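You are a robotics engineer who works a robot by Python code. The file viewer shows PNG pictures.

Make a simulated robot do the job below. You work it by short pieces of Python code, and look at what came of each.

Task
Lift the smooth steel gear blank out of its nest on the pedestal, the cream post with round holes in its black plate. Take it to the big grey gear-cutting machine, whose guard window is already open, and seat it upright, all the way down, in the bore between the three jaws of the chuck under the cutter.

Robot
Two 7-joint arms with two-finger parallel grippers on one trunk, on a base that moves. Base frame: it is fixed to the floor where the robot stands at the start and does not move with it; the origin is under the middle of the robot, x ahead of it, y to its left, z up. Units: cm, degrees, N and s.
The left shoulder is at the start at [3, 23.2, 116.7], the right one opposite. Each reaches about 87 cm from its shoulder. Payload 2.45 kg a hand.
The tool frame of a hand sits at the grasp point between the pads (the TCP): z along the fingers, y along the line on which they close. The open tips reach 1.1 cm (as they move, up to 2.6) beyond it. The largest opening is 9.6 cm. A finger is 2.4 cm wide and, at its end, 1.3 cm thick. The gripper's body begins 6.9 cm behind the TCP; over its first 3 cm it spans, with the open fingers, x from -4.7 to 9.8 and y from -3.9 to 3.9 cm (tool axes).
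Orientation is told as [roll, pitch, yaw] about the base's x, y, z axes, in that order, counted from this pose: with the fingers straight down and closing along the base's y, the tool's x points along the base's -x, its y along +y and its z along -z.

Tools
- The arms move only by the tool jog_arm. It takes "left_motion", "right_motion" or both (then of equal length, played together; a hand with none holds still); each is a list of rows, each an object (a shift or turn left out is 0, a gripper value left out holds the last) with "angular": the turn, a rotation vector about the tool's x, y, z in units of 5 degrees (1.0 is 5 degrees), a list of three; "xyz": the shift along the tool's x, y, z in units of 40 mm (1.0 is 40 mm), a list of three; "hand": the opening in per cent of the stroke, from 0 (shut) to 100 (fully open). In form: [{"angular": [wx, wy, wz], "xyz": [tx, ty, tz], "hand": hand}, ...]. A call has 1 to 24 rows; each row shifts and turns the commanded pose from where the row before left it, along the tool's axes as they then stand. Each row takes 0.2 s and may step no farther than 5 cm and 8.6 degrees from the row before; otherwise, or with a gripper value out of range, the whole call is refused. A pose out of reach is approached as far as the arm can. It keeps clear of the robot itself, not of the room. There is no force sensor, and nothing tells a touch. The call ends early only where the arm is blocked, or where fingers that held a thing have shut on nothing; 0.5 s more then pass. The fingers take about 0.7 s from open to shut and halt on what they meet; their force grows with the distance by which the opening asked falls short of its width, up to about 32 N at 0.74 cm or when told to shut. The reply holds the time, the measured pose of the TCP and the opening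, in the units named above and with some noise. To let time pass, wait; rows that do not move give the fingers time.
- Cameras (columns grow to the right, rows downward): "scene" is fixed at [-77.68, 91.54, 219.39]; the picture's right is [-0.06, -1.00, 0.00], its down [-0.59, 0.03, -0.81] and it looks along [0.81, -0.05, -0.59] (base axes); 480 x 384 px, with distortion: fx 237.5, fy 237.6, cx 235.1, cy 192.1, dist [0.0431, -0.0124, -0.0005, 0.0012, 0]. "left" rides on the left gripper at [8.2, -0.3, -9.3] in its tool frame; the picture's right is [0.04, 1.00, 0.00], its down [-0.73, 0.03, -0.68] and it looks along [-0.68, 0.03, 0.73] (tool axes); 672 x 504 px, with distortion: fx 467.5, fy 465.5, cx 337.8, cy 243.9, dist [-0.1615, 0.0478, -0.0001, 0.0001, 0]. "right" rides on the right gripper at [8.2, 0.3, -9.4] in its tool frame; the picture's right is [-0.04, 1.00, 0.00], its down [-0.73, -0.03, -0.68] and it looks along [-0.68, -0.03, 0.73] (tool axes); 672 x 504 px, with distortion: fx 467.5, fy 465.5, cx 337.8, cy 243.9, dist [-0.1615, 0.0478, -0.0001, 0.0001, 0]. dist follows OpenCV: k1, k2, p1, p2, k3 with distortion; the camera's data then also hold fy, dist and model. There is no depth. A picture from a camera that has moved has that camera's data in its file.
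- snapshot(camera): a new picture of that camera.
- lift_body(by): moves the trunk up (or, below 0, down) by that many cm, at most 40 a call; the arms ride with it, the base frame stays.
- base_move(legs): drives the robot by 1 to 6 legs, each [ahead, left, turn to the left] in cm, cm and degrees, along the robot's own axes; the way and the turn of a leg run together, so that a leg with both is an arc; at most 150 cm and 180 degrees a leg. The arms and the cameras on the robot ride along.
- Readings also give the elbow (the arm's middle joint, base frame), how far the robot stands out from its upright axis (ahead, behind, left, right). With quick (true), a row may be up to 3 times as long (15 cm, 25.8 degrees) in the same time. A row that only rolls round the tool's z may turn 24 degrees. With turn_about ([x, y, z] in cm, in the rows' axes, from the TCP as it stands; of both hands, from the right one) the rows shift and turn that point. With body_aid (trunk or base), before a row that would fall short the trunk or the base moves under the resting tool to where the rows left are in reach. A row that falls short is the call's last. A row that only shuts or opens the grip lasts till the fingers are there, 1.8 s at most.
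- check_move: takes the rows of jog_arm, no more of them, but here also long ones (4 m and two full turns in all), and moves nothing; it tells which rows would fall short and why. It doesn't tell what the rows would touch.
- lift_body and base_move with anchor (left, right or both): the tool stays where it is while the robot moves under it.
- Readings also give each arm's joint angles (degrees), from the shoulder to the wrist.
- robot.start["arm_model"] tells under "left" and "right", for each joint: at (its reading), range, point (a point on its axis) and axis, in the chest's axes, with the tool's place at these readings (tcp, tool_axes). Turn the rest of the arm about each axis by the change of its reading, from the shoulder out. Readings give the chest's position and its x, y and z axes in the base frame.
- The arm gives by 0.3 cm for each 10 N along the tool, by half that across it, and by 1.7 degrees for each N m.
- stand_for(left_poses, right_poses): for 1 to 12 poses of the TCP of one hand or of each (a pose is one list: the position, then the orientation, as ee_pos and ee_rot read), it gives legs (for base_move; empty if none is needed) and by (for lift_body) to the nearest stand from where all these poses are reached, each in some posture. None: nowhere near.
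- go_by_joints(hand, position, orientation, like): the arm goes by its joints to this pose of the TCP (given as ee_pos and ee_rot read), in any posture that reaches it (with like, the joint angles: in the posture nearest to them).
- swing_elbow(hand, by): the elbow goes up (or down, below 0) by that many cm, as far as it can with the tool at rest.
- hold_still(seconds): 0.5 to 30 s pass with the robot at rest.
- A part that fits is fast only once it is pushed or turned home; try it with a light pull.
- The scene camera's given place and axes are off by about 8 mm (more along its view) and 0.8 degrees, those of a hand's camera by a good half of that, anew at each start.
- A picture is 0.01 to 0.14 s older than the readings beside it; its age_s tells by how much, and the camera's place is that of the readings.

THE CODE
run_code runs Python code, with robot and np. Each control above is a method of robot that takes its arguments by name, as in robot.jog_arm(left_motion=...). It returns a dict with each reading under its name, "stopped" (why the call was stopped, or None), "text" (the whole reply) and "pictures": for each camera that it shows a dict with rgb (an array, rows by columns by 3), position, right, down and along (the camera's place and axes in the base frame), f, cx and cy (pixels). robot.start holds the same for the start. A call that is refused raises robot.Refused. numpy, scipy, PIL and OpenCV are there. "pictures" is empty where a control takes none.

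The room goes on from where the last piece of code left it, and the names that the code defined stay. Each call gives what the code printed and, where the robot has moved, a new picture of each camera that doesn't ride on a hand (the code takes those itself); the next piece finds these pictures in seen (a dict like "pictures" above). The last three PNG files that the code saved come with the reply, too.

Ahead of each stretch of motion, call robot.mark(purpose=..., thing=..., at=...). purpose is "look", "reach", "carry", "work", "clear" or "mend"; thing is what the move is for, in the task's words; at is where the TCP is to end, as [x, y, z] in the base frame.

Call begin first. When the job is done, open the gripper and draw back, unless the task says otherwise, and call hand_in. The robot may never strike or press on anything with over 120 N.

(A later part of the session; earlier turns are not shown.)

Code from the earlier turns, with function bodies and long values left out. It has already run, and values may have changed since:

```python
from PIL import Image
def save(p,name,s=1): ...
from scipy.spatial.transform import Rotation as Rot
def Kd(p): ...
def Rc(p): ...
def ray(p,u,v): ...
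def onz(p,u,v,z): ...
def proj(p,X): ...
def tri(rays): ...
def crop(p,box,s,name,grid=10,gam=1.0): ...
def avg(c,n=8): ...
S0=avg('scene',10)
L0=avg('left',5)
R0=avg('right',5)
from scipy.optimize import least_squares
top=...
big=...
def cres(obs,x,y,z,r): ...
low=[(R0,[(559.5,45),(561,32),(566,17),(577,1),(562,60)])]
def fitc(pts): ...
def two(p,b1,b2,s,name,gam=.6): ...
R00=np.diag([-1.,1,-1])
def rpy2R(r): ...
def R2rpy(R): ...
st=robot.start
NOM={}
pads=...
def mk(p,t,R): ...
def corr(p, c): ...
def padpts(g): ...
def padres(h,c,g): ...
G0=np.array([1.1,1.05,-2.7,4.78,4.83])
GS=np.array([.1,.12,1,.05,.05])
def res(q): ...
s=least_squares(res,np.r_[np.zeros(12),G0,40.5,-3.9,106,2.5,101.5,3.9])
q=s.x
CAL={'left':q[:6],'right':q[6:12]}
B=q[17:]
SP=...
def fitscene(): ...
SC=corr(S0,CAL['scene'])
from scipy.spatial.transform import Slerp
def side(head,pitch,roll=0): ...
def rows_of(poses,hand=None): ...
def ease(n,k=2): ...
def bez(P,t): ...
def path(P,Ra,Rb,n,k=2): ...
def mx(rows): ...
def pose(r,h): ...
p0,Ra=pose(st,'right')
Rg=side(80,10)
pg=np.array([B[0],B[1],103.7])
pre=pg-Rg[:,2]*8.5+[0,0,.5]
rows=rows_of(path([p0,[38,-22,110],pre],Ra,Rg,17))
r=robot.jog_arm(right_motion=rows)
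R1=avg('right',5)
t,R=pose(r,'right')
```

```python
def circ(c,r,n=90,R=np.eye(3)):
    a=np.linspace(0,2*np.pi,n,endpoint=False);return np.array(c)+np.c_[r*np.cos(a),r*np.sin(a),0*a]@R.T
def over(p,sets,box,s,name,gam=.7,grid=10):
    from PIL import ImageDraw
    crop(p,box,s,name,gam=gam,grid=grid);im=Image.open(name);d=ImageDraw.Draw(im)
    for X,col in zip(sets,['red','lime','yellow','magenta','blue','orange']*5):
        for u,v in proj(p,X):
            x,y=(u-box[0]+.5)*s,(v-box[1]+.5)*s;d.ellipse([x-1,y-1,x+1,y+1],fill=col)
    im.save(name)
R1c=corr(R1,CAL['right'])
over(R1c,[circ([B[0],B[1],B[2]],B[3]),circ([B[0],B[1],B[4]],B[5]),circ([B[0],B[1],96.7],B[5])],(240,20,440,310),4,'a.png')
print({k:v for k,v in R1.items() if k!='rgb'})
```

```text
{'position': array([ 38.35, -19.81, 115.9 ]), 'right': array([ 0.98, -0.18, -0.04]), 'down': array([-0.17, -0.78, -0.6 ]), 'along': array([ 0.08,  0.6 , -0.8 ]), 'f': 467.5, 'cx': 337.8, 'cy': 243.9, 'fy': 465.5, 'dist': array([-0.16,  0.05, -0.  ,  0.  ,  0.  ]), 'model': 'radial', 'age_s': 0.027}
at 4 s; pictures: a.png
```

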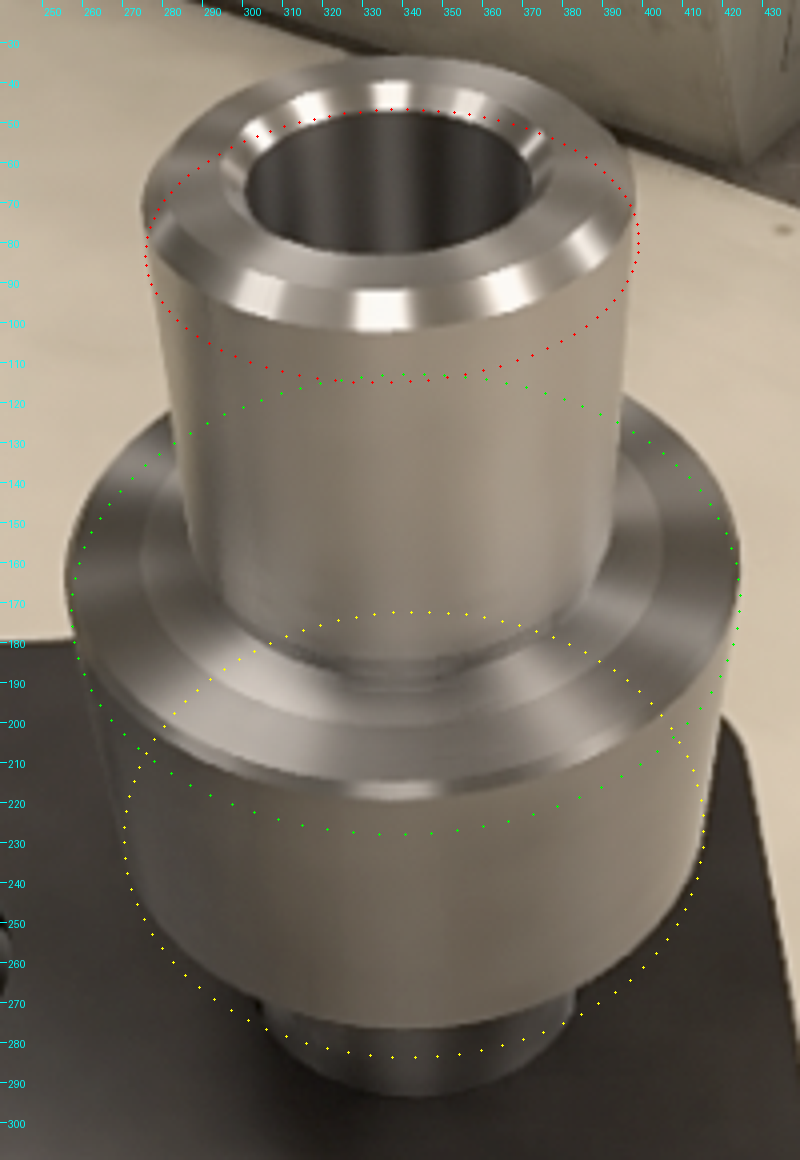

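```python
top1=[(274.7,72),(277,81),(290,93),(310,100),(336,102.3),(360,99.5),(380,92),(394,80),(398.3,68)]
big1=[(255.5,163),(260,185),(280,205),(310,216.5),(338,219.3),(370,215),(400,201),(420,178),(424.5,158),(415,133),(400,120),(275,127),(262,142)]
low1=[(280,255),(300,269),(320,275),(340,276.5),(365,273.5),(390,262),(408,246)]
def res2(q):
    cr=q[6:12];b=q[17:];Rr=corr(R1,cr)
    return np.r_[res(q[:23]),np.array(cres([(Rr,top1)],b[0],b[1],b[2],b[3]))/.06,np.array(cres([(Rr,big1)],b[0],b[1],b[4],b[5]))/.06,np.array(cres([(Rr,low1),(corr(R0,cr),low[0][1])],b[0],b[1],b[6],b[5]))/.08]
s=least_squares(res2,np.r_[q[:23],96.7]);q2=s.x
print(q2[:6],q2[6:12],q2[12:17],q2[17:]);print(s.fun)
R1c=corr(R1,q2[6:12]);b=q2[17:]
print(fitc([onz(R1c,u,v,95) for u,v in [(306,275),(320,288),(343,293.5),(365,289),(381,276)]]))
for z in (93,94,95): print(z,fitc([onz(R1c,u,v,z) for u,v in [(306,275),(320,288),(343,293.5),(365,289),(381,276)]]))
crop(R1,(160,220,270,310),9,'a.png',gam=.45)
print('mat corner',onz(R1c,744/1.5,139/1.5,0),'machine corner',onz(R1c,636/1.5,95/1.5,0),onz(R1c,335/1.5,0,0))
```

```text
[-0.17  0.13  1.01 -0.24  0.01 -0.63] [ 0.01 -0.02  0.06  0.11  0.26 -0.51] [ 1.15  0.79 -3.33  4.75  4.89] [ 40.86  -3.76 105.94   2.4  101.29   3.89  96.91]
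[ 0.41  1.35 -0.   -0.66 -1.1  -1.11  1.05  0.98  0.34  1.17  0.22 -1.73
  0.74 -0.41 -1.39  0.38  0.02  0.62 -0.27 -0.65 -0.59  0.46  0.81  0.42
  0.16  0.85 -0.18 -1.71  0.93 -0.98 -1.24  0.25 -0.37  0.3   1.68 -0.53
  0.03 -1.4   0.02 -0.05  0.1   0.25  0.59 -1.14  0.52 -2.18 -0.63 -0.66
  1.24 -0.1  -0.18 -0.22 -0.16  0.93  0.88  0.47 -0.01  0.18  0.07 -0.07
 -0.46 -0.15  1.   -0.2   0.32  0.11 -0.15 -0.15 -0.24 -0.85 -0.86 -0.98
  0.02 -0.14 -0.15 -0.27 -0.17  0.23 -0.23  0.    0.01 -0.31 -0.42 -0.09
 -0.03 -0.17 -0.06 -0.32  0.75  0.79  0.23  0.01  0.08 -0.08 -0.25  0.12
  0.73  0.42 -0.61 -0.56  1.09  0.53 -0.23 -0.77 -0.59 -0.6   0.47 -0.07
 -0.1   0.47  0.65  0.21]
(array([40.71, -5.06]), np.float64(2.34), np.float64(0.008))
93 (array([40.94, -3.65]), np.float64(2.57), np.float64(0.008))
94 (array([40.83, -4.35]), np.float64(2.46), np.float64(0.008))
95 (array([40.71, -5.06]), np.float64(2.34), np.float64(0.008))
mat corner [130.63 133.63   0.  ] machine corner [107.05 161.29   0.  ] [ 16.88 254.04   0.  ]
at 4 s; pictures: a.png
```

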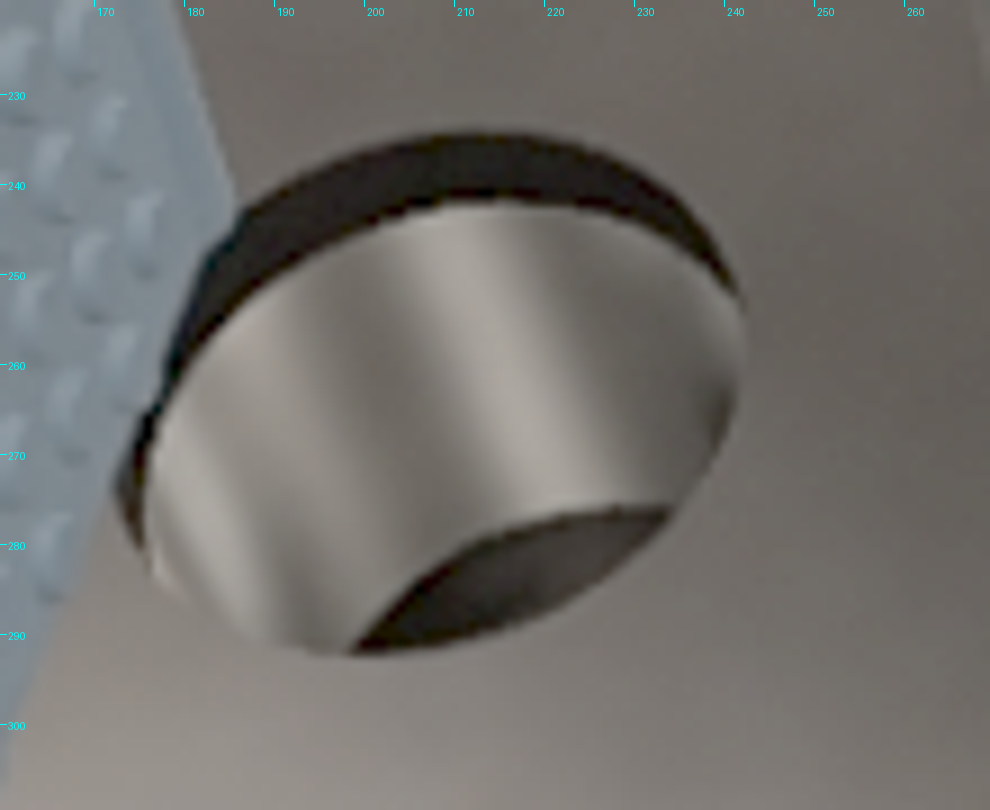

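```python
CAL['left'],CAL['right']=q2[:6],q2[6:12];B=q2[17:]
c,rr,e=fitc([onz(R1c,u,v,93.15) for u,v in [(211,234),(195,237.5),(228,237),(239,246),(242.5,258),(238,271),(222,286),(200,292.3),(185,289)]]);print('nest',c,rr,e)
print('bottom',least_squares(lambda z:cres([(R1c,[(200,289),(210,280),(222,276),(232,275.7)])],c[0],c[1],z[0],rr),[89]).x)
pg=np.array([B[0],B[1],103.8]);t,R=pose(r,'right')
rows=rows_of(path([t,pg],R,R,6))
for i,w in enumerate([100,100,92,85,78,72]):rows[i]['hand']=w
rows+=[{'hand':0}]
robot.mark(purpose='reach',thing='steel gear blank',at=pg.tolist())
r=robot.jog_arm(right_motion=rows);print(r['text'])
r2=r;R2=avg('right',5);save(R2,'a.png',1.5)
over(corr(R2,CAL['right']),[circ([B[0],B[1],B[2]],B[3]),circ([B[0],B[1],B[4]],B[5]),circ([B[0],B[1],B[6]],B[5])],(160,60,520,480),3,'b.png',grid=20)
```

```text
nest [32.69 -2.47] 2.17 0.034
bottom [88.35]
clock: 7.0
left_ee_pos: [43.61, 12.1, 121.88]
left_ee_rot: [0.1, 0.2, 0.0]
left_width: 9.62
left_joint angles: [112.8, 30.4, -72.0, 95.2, 111.5, -115.2, 72.3]
left_elbow: [31.84, 38.1, 128.37]
right_ee_pos: [40.85, -3.74, 103.76]
right_ee_rot: [-1.0, 80.0, -100.8]
right_width: 4.67
right_joint angles: [82.7, 60.1, -95.7, 126.6, -21.6, 12.4, -83.2]
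right_elbow: [22.45, -51.49, 113.02]
right joints allow a turn about the tool's z of: [340.0, -130.0]
trunk travel left (down, up): [-33.5, 23.2]
robot x, y, heading: [-0.21, -0.15, -0.2]
stands out: [48.4, 27.5, 45.5, 58.2]
chest position: [1.44, -0.12, 116.81]
chest axes: [[0.9986, 0.0, -0.0528], [0.0, 1.0, 0.0009], [0.0528, -0.0009, 0.9986]]
at 7 s; pictures: scene, a.png, b.png
```

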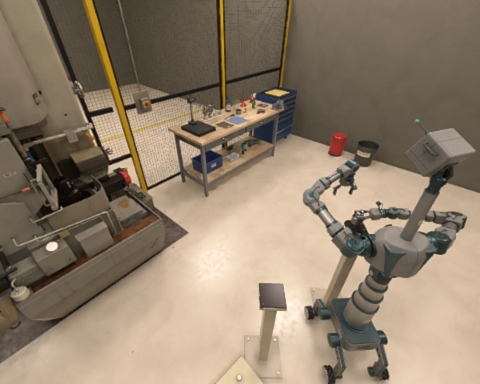

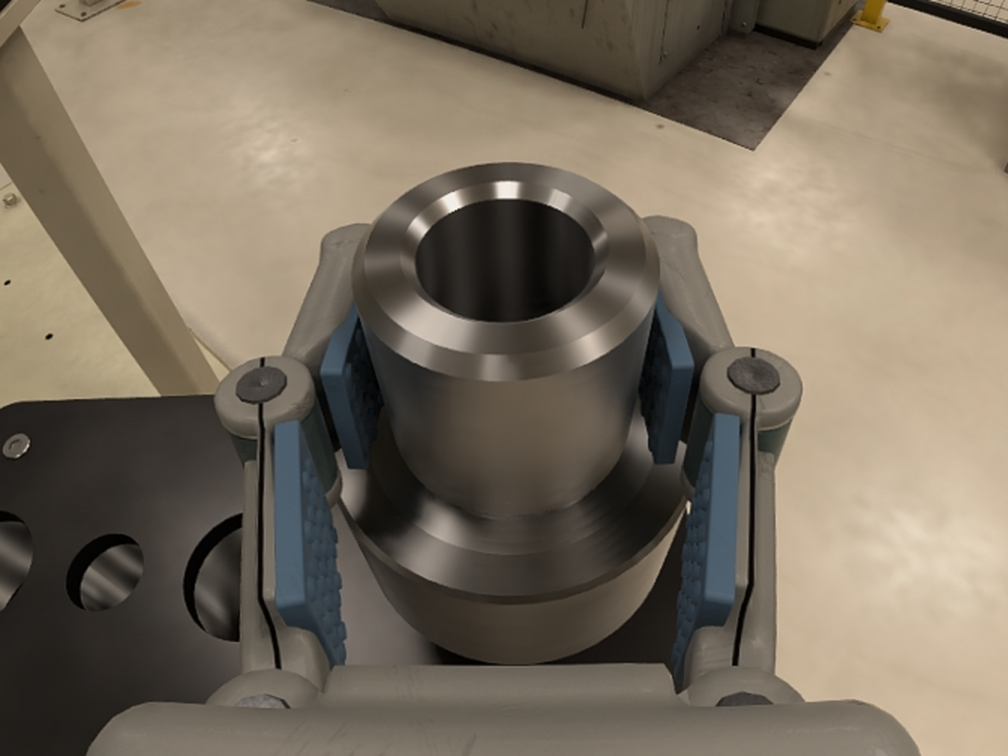

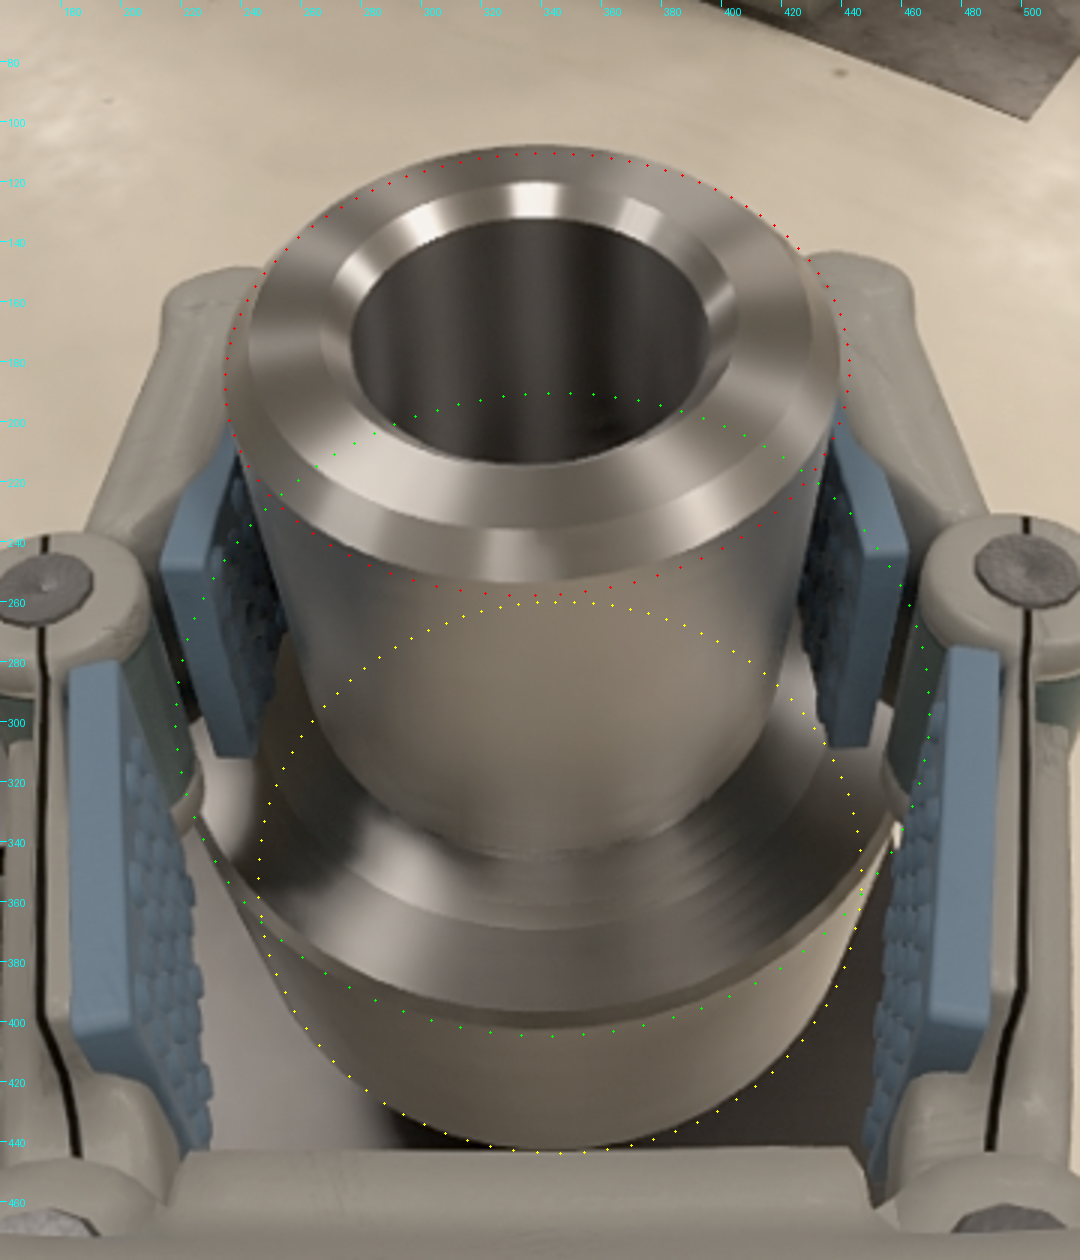

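```python
t,R=pose(r,'right');up=t+[0,0,10]
robot.mark(purpose='carry',thing='steel gear blank',at=up.tolist())
r=robot.jog_arm(right_motion=rows_of(path([t,up],R,R,8,3)));print(r['text'])
r3=r;R3=avg('right',5);save(R3,'a.png',1.5);L3=avg('left',5);save(L3,'c.png',1)
S3=avg('scene',6);crop(S3,(320,170,420,260),10,'b.png',gam=.8)
```

```text
clock: 8.4
left_ee_pos: [43.71, 12.03, 121.87]
left_ee_rot: [0.0, 0.2, 0.0]
left_width: 9.62
left_joint angles: [112.7, 30.5, -72.0, 95.3, 111.6, -115.2, 72.4]
left_elbow: [31.84, 38.1, 128.37]
right_ee_pos: [40.93, -3.74, 111.5]
right_ee_rot: [1.2, 79.9, -99.0]
right_width: 0.21
right_joint angles: [99.7, 60.9, -100.8, 129.2, -21.9, 12.4, -70.6]
right_elbow: [22.12, -52.0, 118.66]
right joints allow a turn about the tool's z of: [320.0, -140.0]
trunk travel left (down, up): [-33.6, 23.1]
robot x, y, heading: [-0.2, -0.15, -0.2]
stands out: [48.4, 27.5, 45.6, 58.6]
chest position: [1.53, -0.08, 116.65]
chest axes: [[0.9986, 0.0, -0.0532], [0.0, 1.0, 0.0006], [0.0532, -0.0006, 0.9986]]
stopped in row 6 (right hand): the held thing left the tool; the commanded pose is now the measured one
at 9 s; pictures: scene, a.png, c.png, b.png
```

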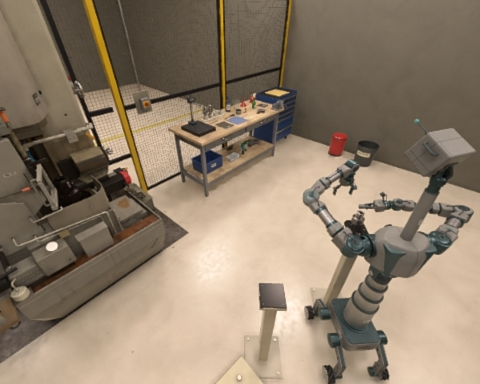

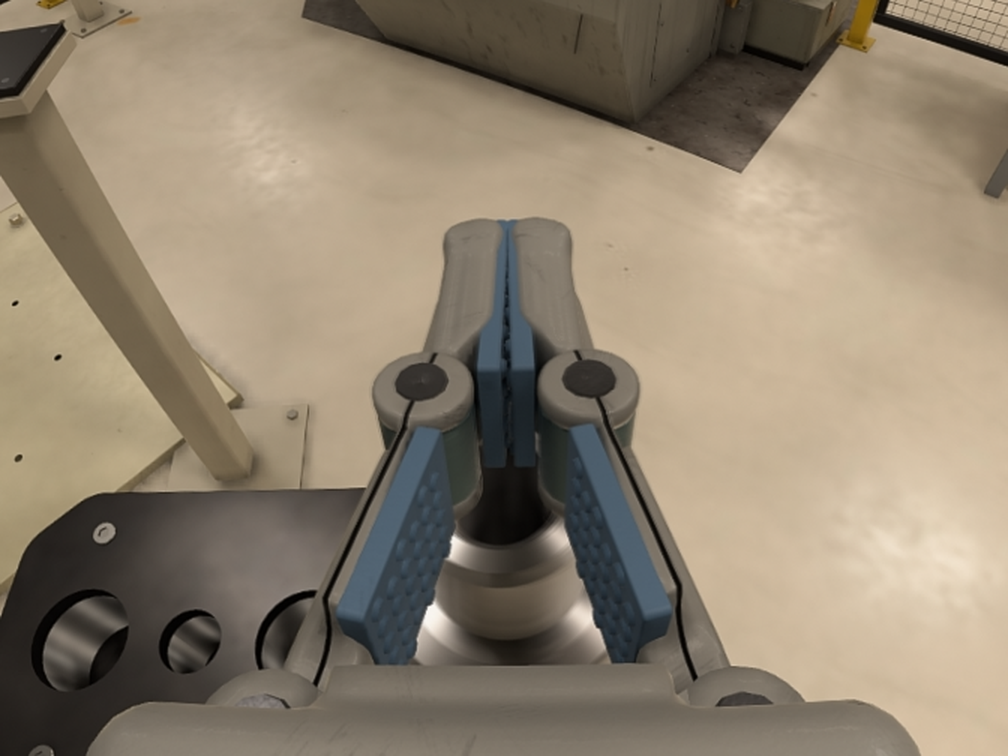

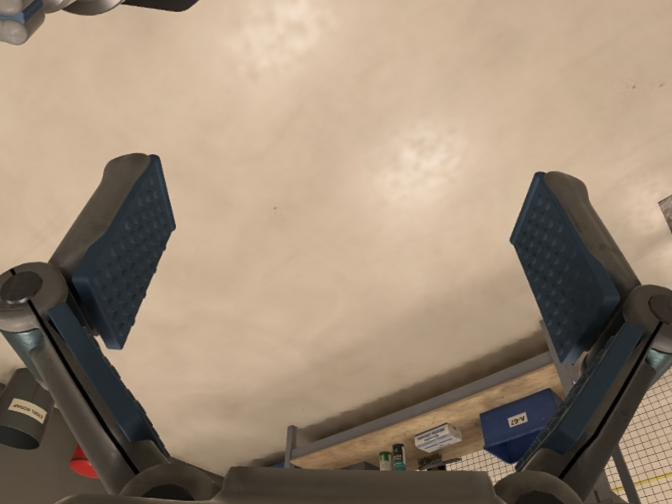

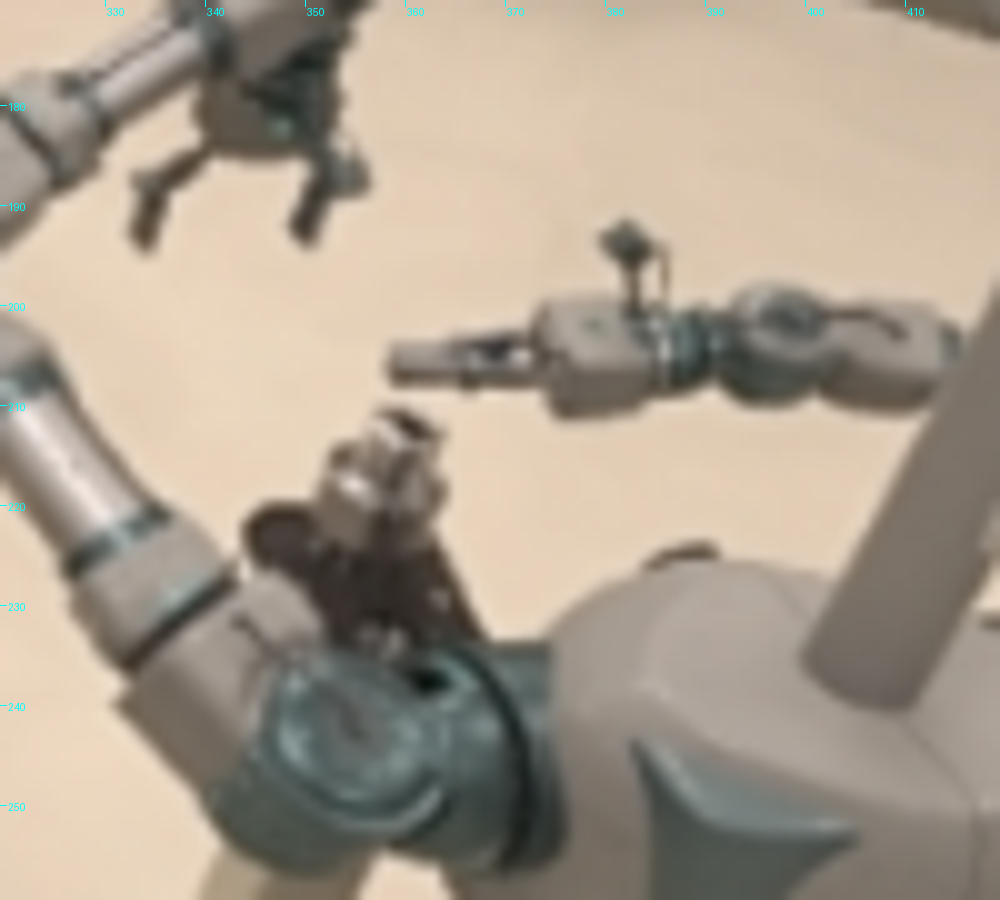

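```python
R0c,R1c,R2c,R3c=[corr(p,CAL['right']) for p in (R0,R1,R2,R3)]
print('screw',tri([ray(R1c,115/1.5-.17,314.5/1.5-.17),ray(R2c,16/1.5-.17,446/1.5-.17),ray(R3c,104.5/1.5-.17,533/1.5-.17)]))
zp=93.15
E=np.array([onz(R1c,u/1.5,v/1.5,zp) for u,v in [(60,555),(200,555),(400,553),(590,549),(612,540),(665,480),(667,455),(640,310),(385,269),(150,282)]])
print(E-[B[0],B[1],0])
print(np.array([onz(R0c,u,v,zp) for u,v in [(507,2),(500,35),(503,48),(515,69),(525,74.5),(580,84)]])-[B[0],B[1],0])
print('screw near',onz(R1c,408/1.5,496/1.5,zp)-[B[0],B[1],0])
crop(R1,(250,190,460,410),5,'a.png',gam=.5)
crop(L3,(0,0,240,60),5,'b.png')
over(R3c,[circ([B[0],B[1],B[2]],B[3]),circ([B[0],B[1],B[4]],B[5])],(240,280,440,460),4,'c.png')
```

```text
screw (array([23.49,  3.51, 93.53]), [0.0905463098095677, 0.050803365340494205, 0.06849668240451243])
[[-17.78  -4.33  93.15]
 [-12.28  -5.12  93.15]
 [ -5.16  -6.21  93.15]
 [  1.28  -7.28  93.15]
 [  2.1   -7.1   93.15]
 [  4.59  -5.23  93.15]
 [  4.98  -4.24  93.15]
 [  6.06   2.9   93.15]
 [ -4.65   7.7   93.15]
 [-16.04   9.42  93.15]]
[[-1.07 -7.06 93.15]
 [ 1.56 -7.19 93.15]
 [ 2.64 -6.76 93.15]
 [ 4.44 -5.39 93.15]
 [ 4.92 -4.42 93.15]
 [ 5.68  0.79 93.15]]
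screw near [-4.66 -4.07 93.15]
at 9 s; pictures: a.png, b.png, c.png
```

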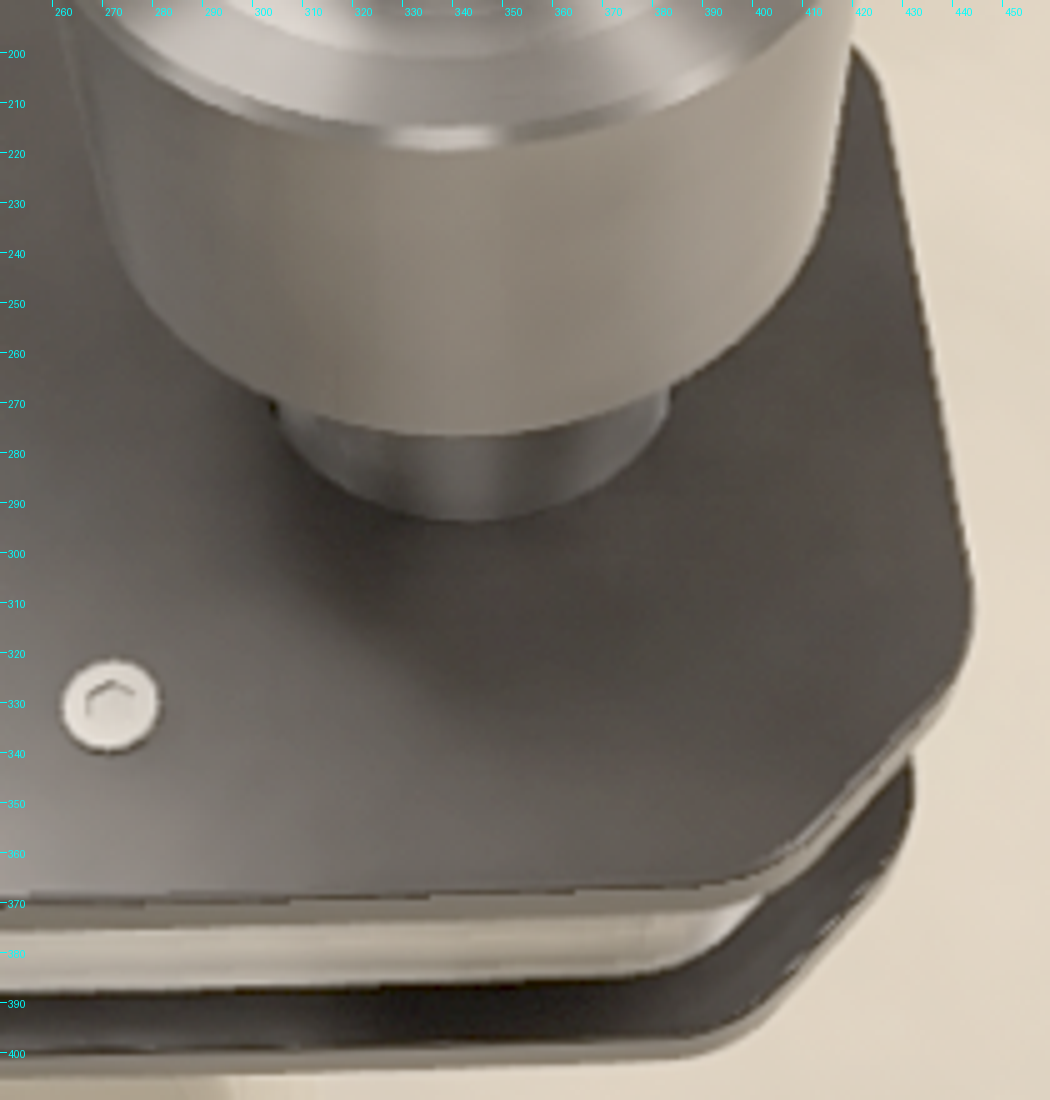

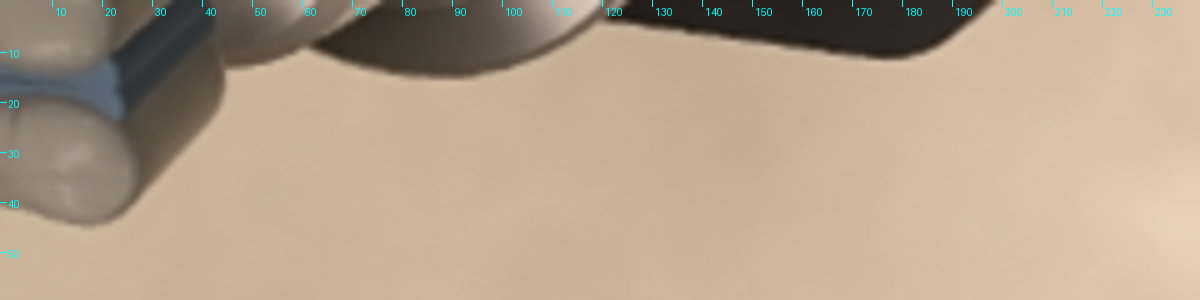

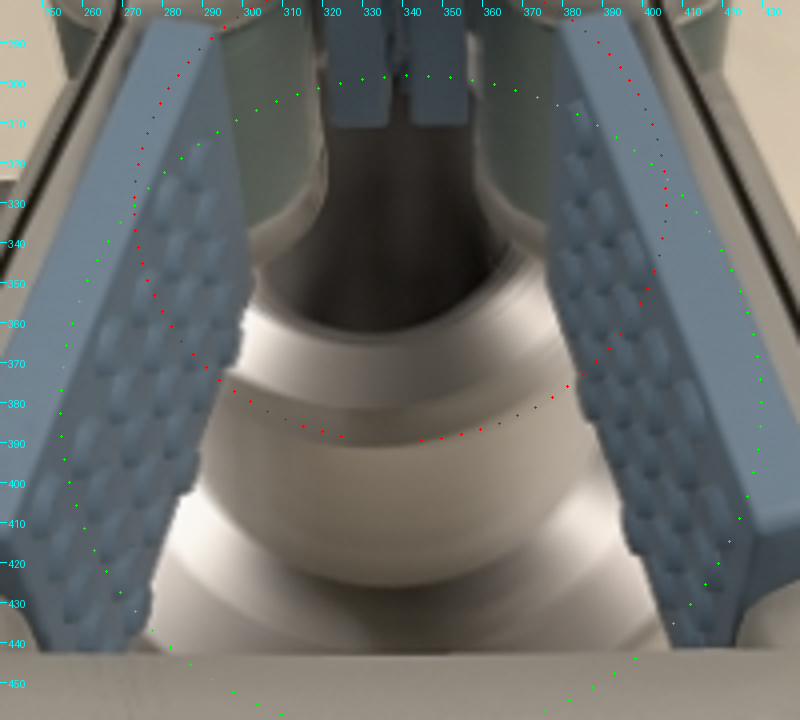

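```python
t,R=pose(r,'right');Rg=side(81,0);pg=np.array([B[0]-.05,B[1],95.2])-Rg[:,2]*.8
sl=Slerp([0,1],Rot.from_matrix([R,Rg]))
Pp=[t,t-Rg[:,2]*2.5-[0,0,2],pg-Rg[:,2]*1.8+[0,0,1.5],pg]
ps=[(bez(Pp,u),sl(min(1,u*1.15)).as_matrix()) for u in ease(13,3)]
print(np.array([p for p,_ in ps]))
rows=rows_of(ps,100)
c=robot.check_move(right_motion=rows)['text'];print(c)
assert 'every row' in c
robot.mark(purpose='mend',thing='steel gear blank',at=pg.tolist())
r=robot.jog_arm(right_motion=rows);print(r['text'])
r4=r;R4=avg('right',5);save(R4,'a.png',1.5);print(pose(r,'right'))
over(corr(R4,CAL['right']),[circ([B[0],B[1],B[4]],B[5]),circ([B[0],B[1],B[6]],B[5]),circ([B[0],B[1],93.15],2.55)],(120,0,560,400),2,'b.png',grid=20,gam=.5)
```

```text
[[ 40.93  -3.74 111.5 ]
 [ 40.9   -3.92 111.33]
 [ 40.85  -4.26 110.88]
 [ 40.77  -4.69 109.95]
 [ 40.69  -5.16 108.32]
 [ 40.62  -5.49 106.38]
 [ 40.57  -5.69 104.25]
 [ 40.55  -5.75 102.08]
 [ 40.54  -5.7   99.98]
 [ 40.55  -5.52  98.1 ]
 [ 40.59  -5.22  96.56]
 [ 40.63  -4.91  95.72]
 [ 40.67  -4.68  95.33]
 [ 40.69  -4.55  95.2 ]]
every row is in reach
clock: 12.4
left_ee_pos: [43.7, 12.0, 121.89]
left_ee_rot: [0.0, 0.2, 0.0]
left_width: 9.62
left_joint angles: [112.8, 30.4, -72.0, 95.2, 111.6, -115.2, 72.4]
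left_elbow: [31.84, 38.1, 128.37]
right_ee_pos: [40.63, -4.61, 95.12]
right_ee_rot: [28.4, 89.9, -70.5]
right_width: 9.6
right_joint angles: [46.8, 56.1, -73.0, 116.0, -11.6, 23.8, -112.5]
right_elbow: [18.49, -50.24, 101.96]
right joints allow a turn about the tool's z of: [350.0, -110.0]
trunk travel left (down, up): [-33.6, 23.1]
robot x, y, heading: [-0.2, -0.15, -0.2]
stands out: [48.4, 27.5, 45.5, 57.5]
chest position: [1.5, -0.1, 116.63]
chest axes: [[0.9986, 0.0001, -0.0531], [0.0, 1.0, 0.0007], [0.0531, -0.0007, 0.9986]]
(array([40.63, -4.61, 95.12]), array([[-0.  ,  0.99,  0.15],
       [ 0.  , -0.15,  0.99],
       [ 1.  ,  0.  , -0.  ]]))
at 12 s; pictures: scene, a.png, b.png
```

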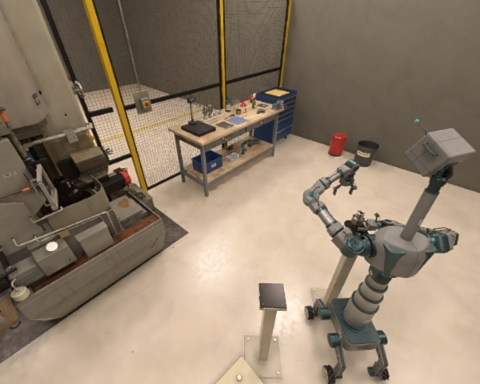

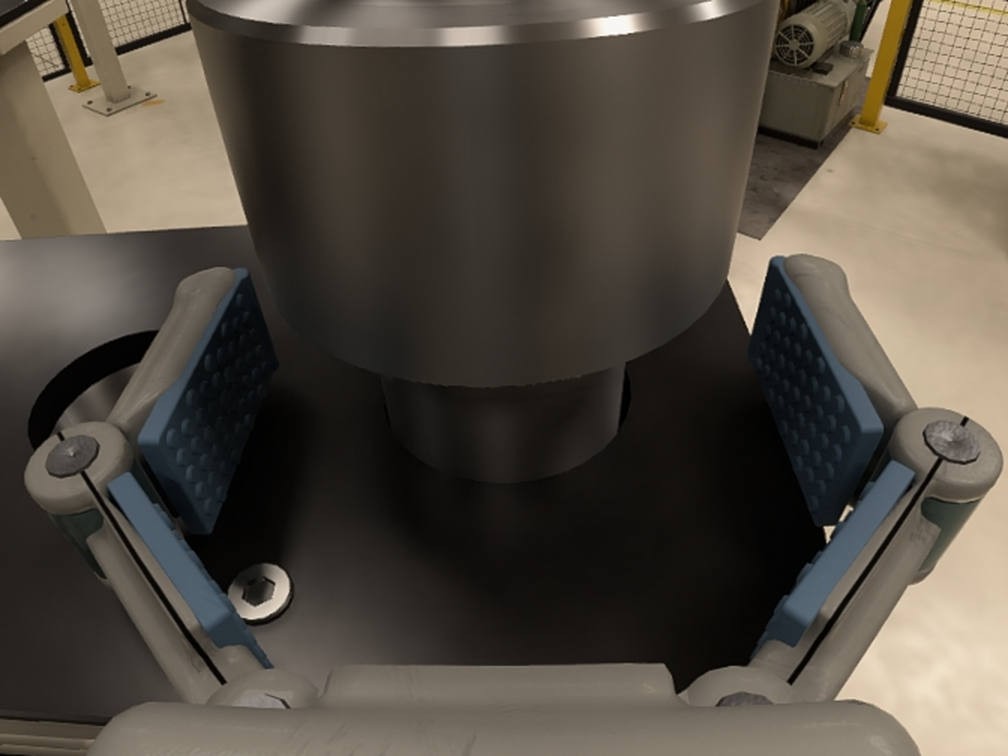

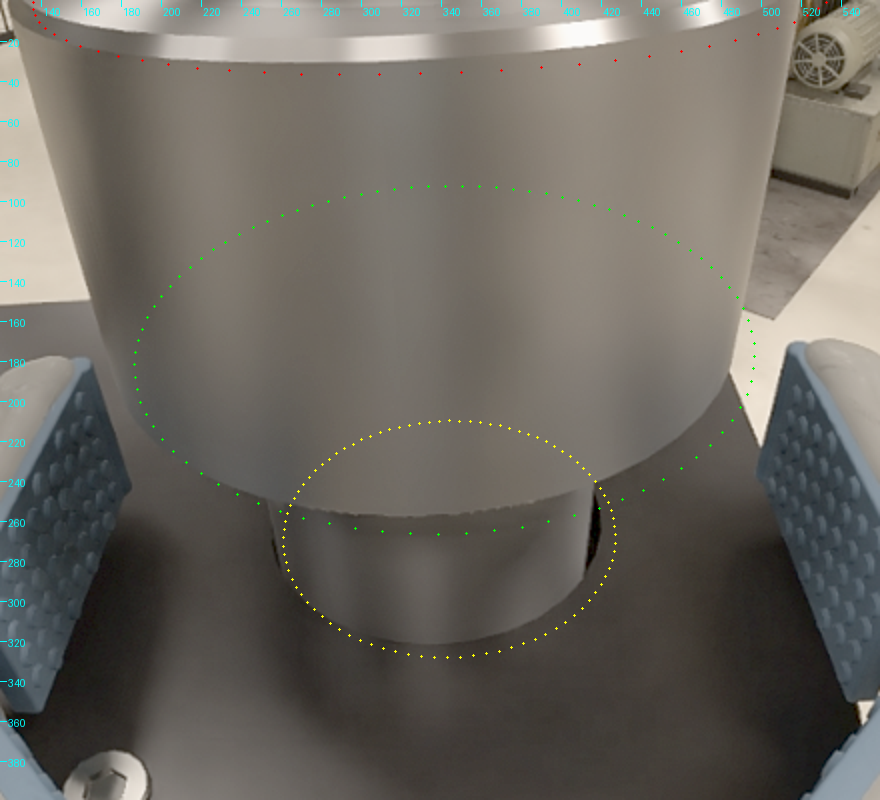

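```python
t,R=pose(r,'right')
robot.mark(purpose='reach',thing='steel gear blank',at=(t+[0,0,.3]).tolist())
r=robot.jog_arm(right_motion=[{'xyz':[.03,-.02,0],'hand':85},{'xyz':[.03,0,0],'hand':70},{'xyz':[.03,0,0],'hand':58},{'hand':0}]);print(r['right_ee_pos'],r['right_width'],r['stopped'])
r5=r;R5=avg('right',4);save(R5,'a.png',1.25)
if 4.3<r['right_width']<5.3:
    t,R=pose(r,'right')
    robot.mark(purpose='carry',thing='steel gear blank',at=(t+[0,0,10]).tolist())
    r=robot.jog_arm(right_motion=rows_of(path([t,t+[0,0,1.8]],R,R,4,1)));print(r['text']);print(pose(r5,'right'),pose(r,'right'))
    r6=r;R6=avg('right',4);save(R6,'b.png',1.25)
```

```text
[40.5, -4.64, 95.42] 4.68 None
clock: 16.2
left_ee_pos: [43.83, 11.94, 121.8]
left_ee_rot: [0.1, 0.3, 0.0]
left_width: 9.62
left_joint angles: [112.9, 30.5, -71.9, 95.4, 111.7, -115.2, 72.6]
left_elbow: [31.92, 38.25, 128.2]
right_ee_pos: [40.56, -4.7, 97.22]
right_ee_rot: [-25.7, 89.4, -125.0]
right_width: 4.68
right_joint angles: [49.7, 57.8, -73.6, 119.3, -12.1, 21.8, -108.9]
right_elbow: [18.93, -50.7, 103.21]
right joints allow a turn about the tool's z of: [340.0, -110.0]
trunk travel left (down, up): [-33.6, 23.1]
robot x, y, heading: [-0.2, -0.15, -0.2]
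stands out: [48.5, 27.5, 45.5, 58.1]
chest position: [1.76, -0.15, 116.7]
chest axes: [[0.9985, 0.0, -0.0555], [0.0, 1.0, 0.0009], [0.0555, -0.0009, 0.9985]]
(array([40.5 , -4.64, 95.42]), array([[ 0.  ,  0.99,  0.16],
       [ 0.  , -0.16,  0.99],
       [ 1.  , -0.  , -0.  ]])) (array([40.56, -4.7 , 97.22]), array([[ 0.01,  0.99,  0.16],
       [ 0.01, -0.16,  0.99],
       [ 1.  , -0.  , -0.01]]))
at 16 s; pictures: scene, a.png, b.png
```

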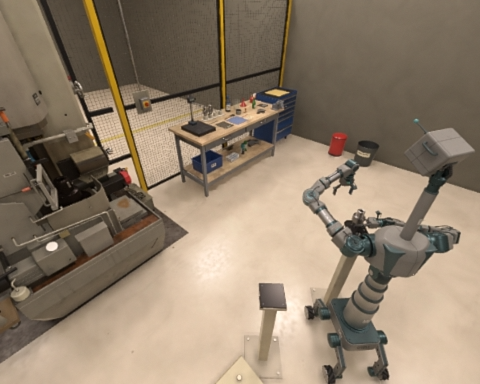

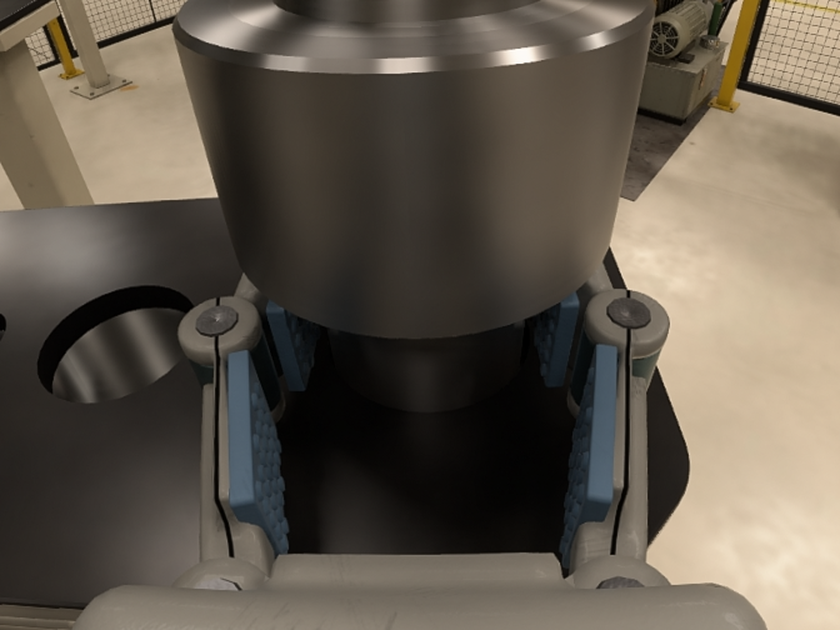

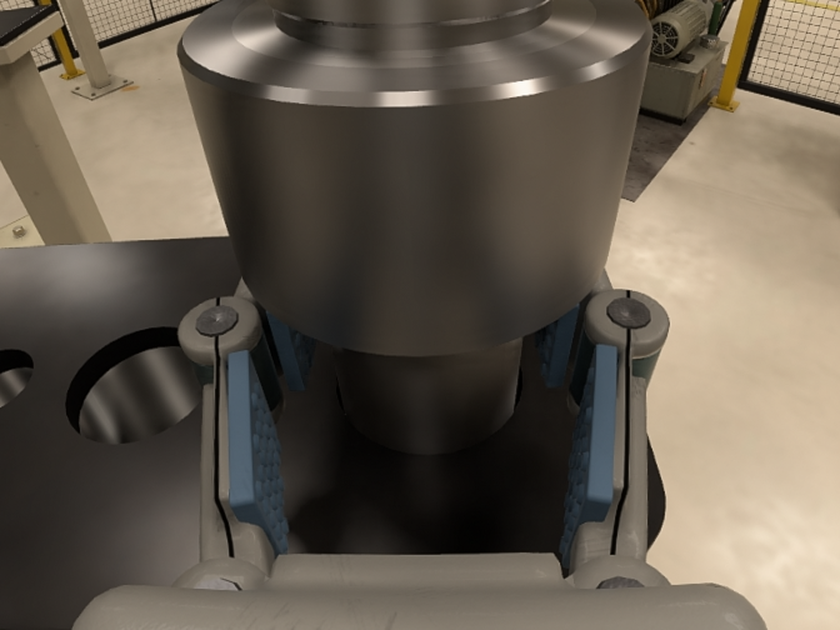

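```python
t,R=pose(r,'right');up=t+[0,0,8.5]
robot.mark(purpose='carry',thing='steel gear blank',at=up.tolist())
r=robot.jog_arm(right_motion=rows_of(path([t,up],R,side(81,0),11,2)));print(r['text']);print(pose(r,'right'))
r7=r;R7=avg('right',6);save(R7,'a.png',1.25);L7=avg('left',4)
crop(R7,(220,260,460,450),4,'c.png',gam=.5)
S7=avg('scene',6);crop(S7,(320,170,420,260),10,'b.png',gam=.8)
```

```text
clock: 18.8
left_ee_pos: [43.83, 11.92, 121.78]
left_ee_rot: [0.1, 0.3, 0.0]
left_width: 9.62
left_joint angles: [112.9, 30.5, -72.0, 95.4, 111.7, -115.2, 72.6]
left_elbow: [31.92, 38.25, 128.2]
right_ee_pos: [40.53, -4.81, 105.61]
right_ee_rot: [155.4, 89.6, 56.6]
right_width: 4.68
right_joint angles: [62.1, 61.4, -75.0, 125.9, -13.1, 18.4, -96.5]
right_elbow: [19.8, -51.88, 107.91]
right joints allow a turn about the tool's z of: [340.0, -120.0]
trunk travel left (down, up): [-33.6, 23.1]
robot x, y, heading: [-0.2, -0.15, -0.2]
stands out: [48.5, 27.5, 45.5, 59.1]
chest position: [1.76, -0.17, 116.7]
chest axes: [[0.9985, 0.0001, -0.0555], [0.0, 1.0, 0.0011], [0.0555, -0.0011, 0.9985]]
(array([ 40.53,  -4.81, 105.61]), array([[-0.  ,  0.99,  0.15],
       [-0.01, -0.15,  0.99],
       [ 1.  ,  0.  ,  0.01]]))
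at 19 s; pictures: scene, a.png, c.png, b.png
```

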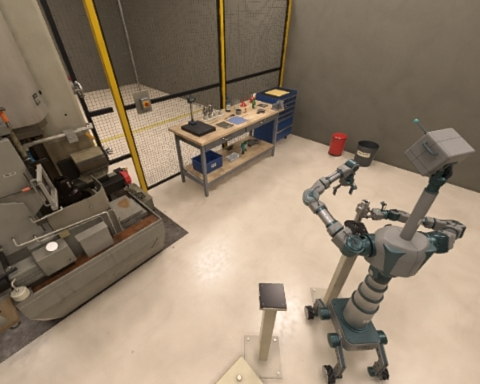

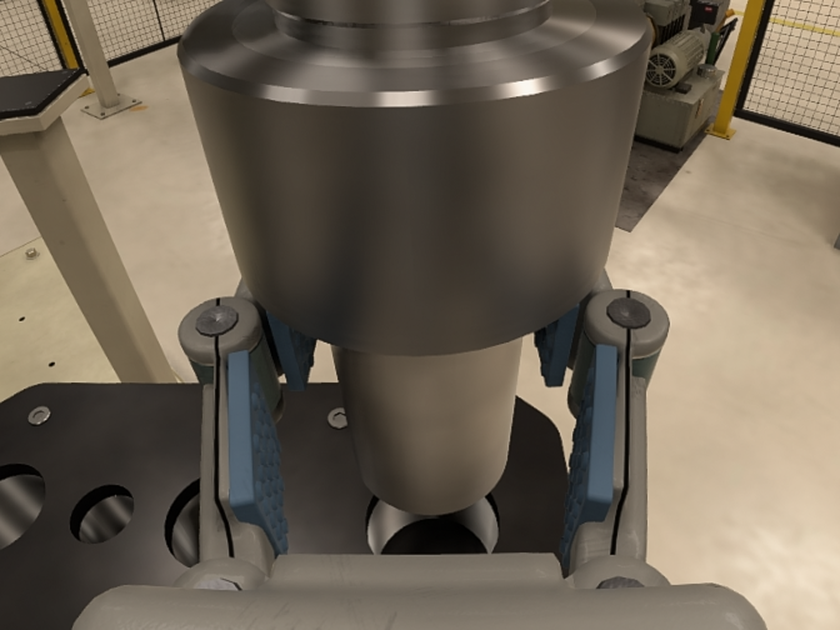

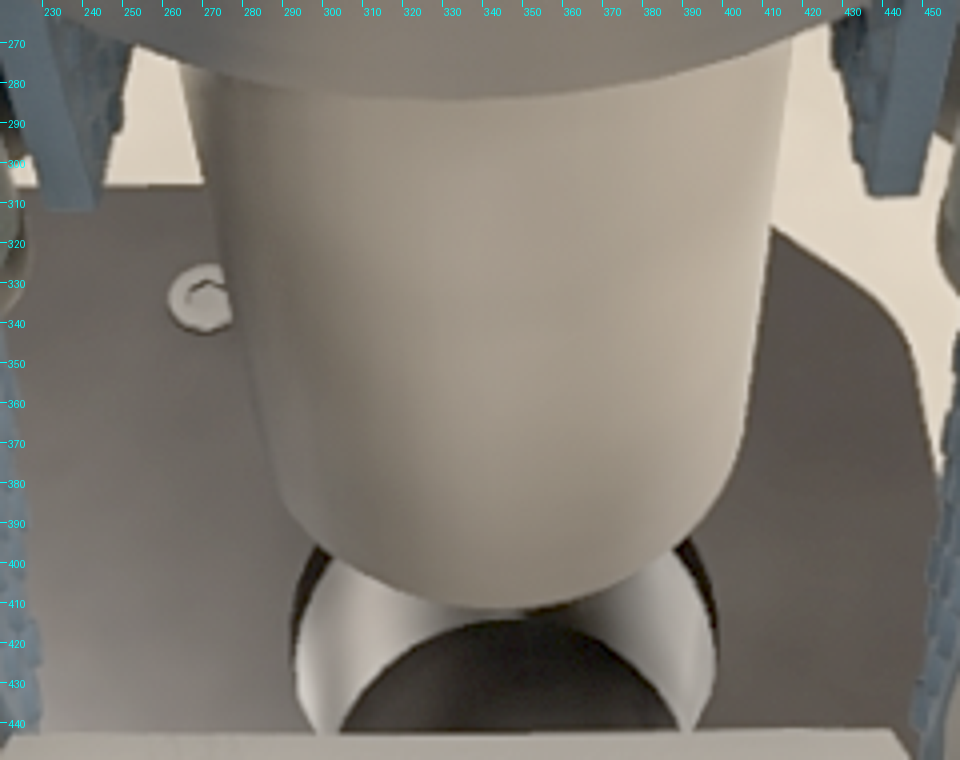

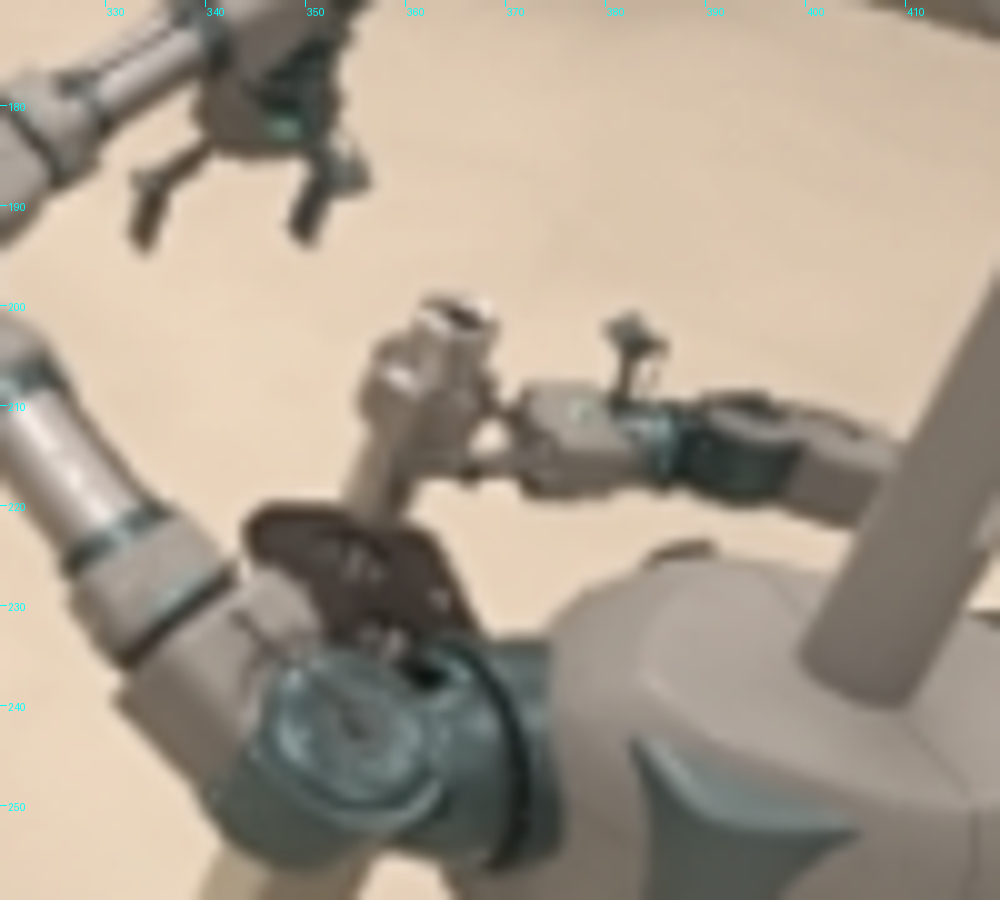

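```python
R7c=corr(R7,CAL['right']);R4c=corr(R4,CAL['right'])
print('cream bolt',tri([ray(R3c,16/1.5,219/1.5),ray(R1c,25/1.5,184/1.5),ray(SC,238.7,377)]))
print('ped corner',onz(R1c,565/1.5,650/1.5,0),'post2 corner',onz(R3c,310/1.5,404/1.5,0),'far post',onz(R4c,120/1.5,100/1.5,0),onz(R4c,157/1.5,95/1.5,0))
print('wall',onz(SC,293,135,0),onz(SC,479,192,0),'bins',onz(SC,336,155,0),onz(SC,364,166,0),'corner',onz(SC,479,383,0),onz(SC,479,280,0))
print('machine front',onz(R3c,385/1.5,42/1.5,0),onz(R3c,632/1.5,125/1.5,0))
t,R=pose(r,'right');tl,Rl=pose(r,'left')
pr=path([t,[50,-8,109],[55,-19,110]],R,side(15,0),14,3)
pl=path([tl,[35,21,130]],Rl,rpy2R([0,-35,0]),14,3)
rr,rl=rows_of(pr),rows_of(pl);print(mx(rr),mx(rl))
print(robot.check_move(right_motion=rr,left_motion=rl)['text'])
crop(R7,(130,0,540,300),3,'a.png',gam=.6,grid=20)
crop(S7,(200,260,420,384),5,'b.png',gam=1,grid=20)
```

```text
cream bolt (array([-30.38,  87.7 ,  49.35]), [2.4713070208753907, 1.3733736858060395, 1.6619383074581386])
ped corner [49.5   8.42  0.  ] post2 corner [10.15 77.89  0.  ] far post [-85.35 298.47   0.  ] [-68.42 297.81   0.  ]
wall [404.96 -67.15   0.  ] [ 183.88 -283.27   -0.  ] bins [ 309.77 -123.94    0.  ] [ 267.42 -155.86    0.  ] corner [-31.39 -88.27   0.  ] [  47.47 -159.99   -0.  ]
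machine front [ 36.37 233.08   0.  ] [106.46 162.19   0.  ]
(np.float64(2.0539992758193892), np.float64(6.0182791748275255)) (np.float64(1.372648101268995), np.float64(3.20910337579774))
every row is in reach
at 19 s; pictures: scene, a.png, b.png
```

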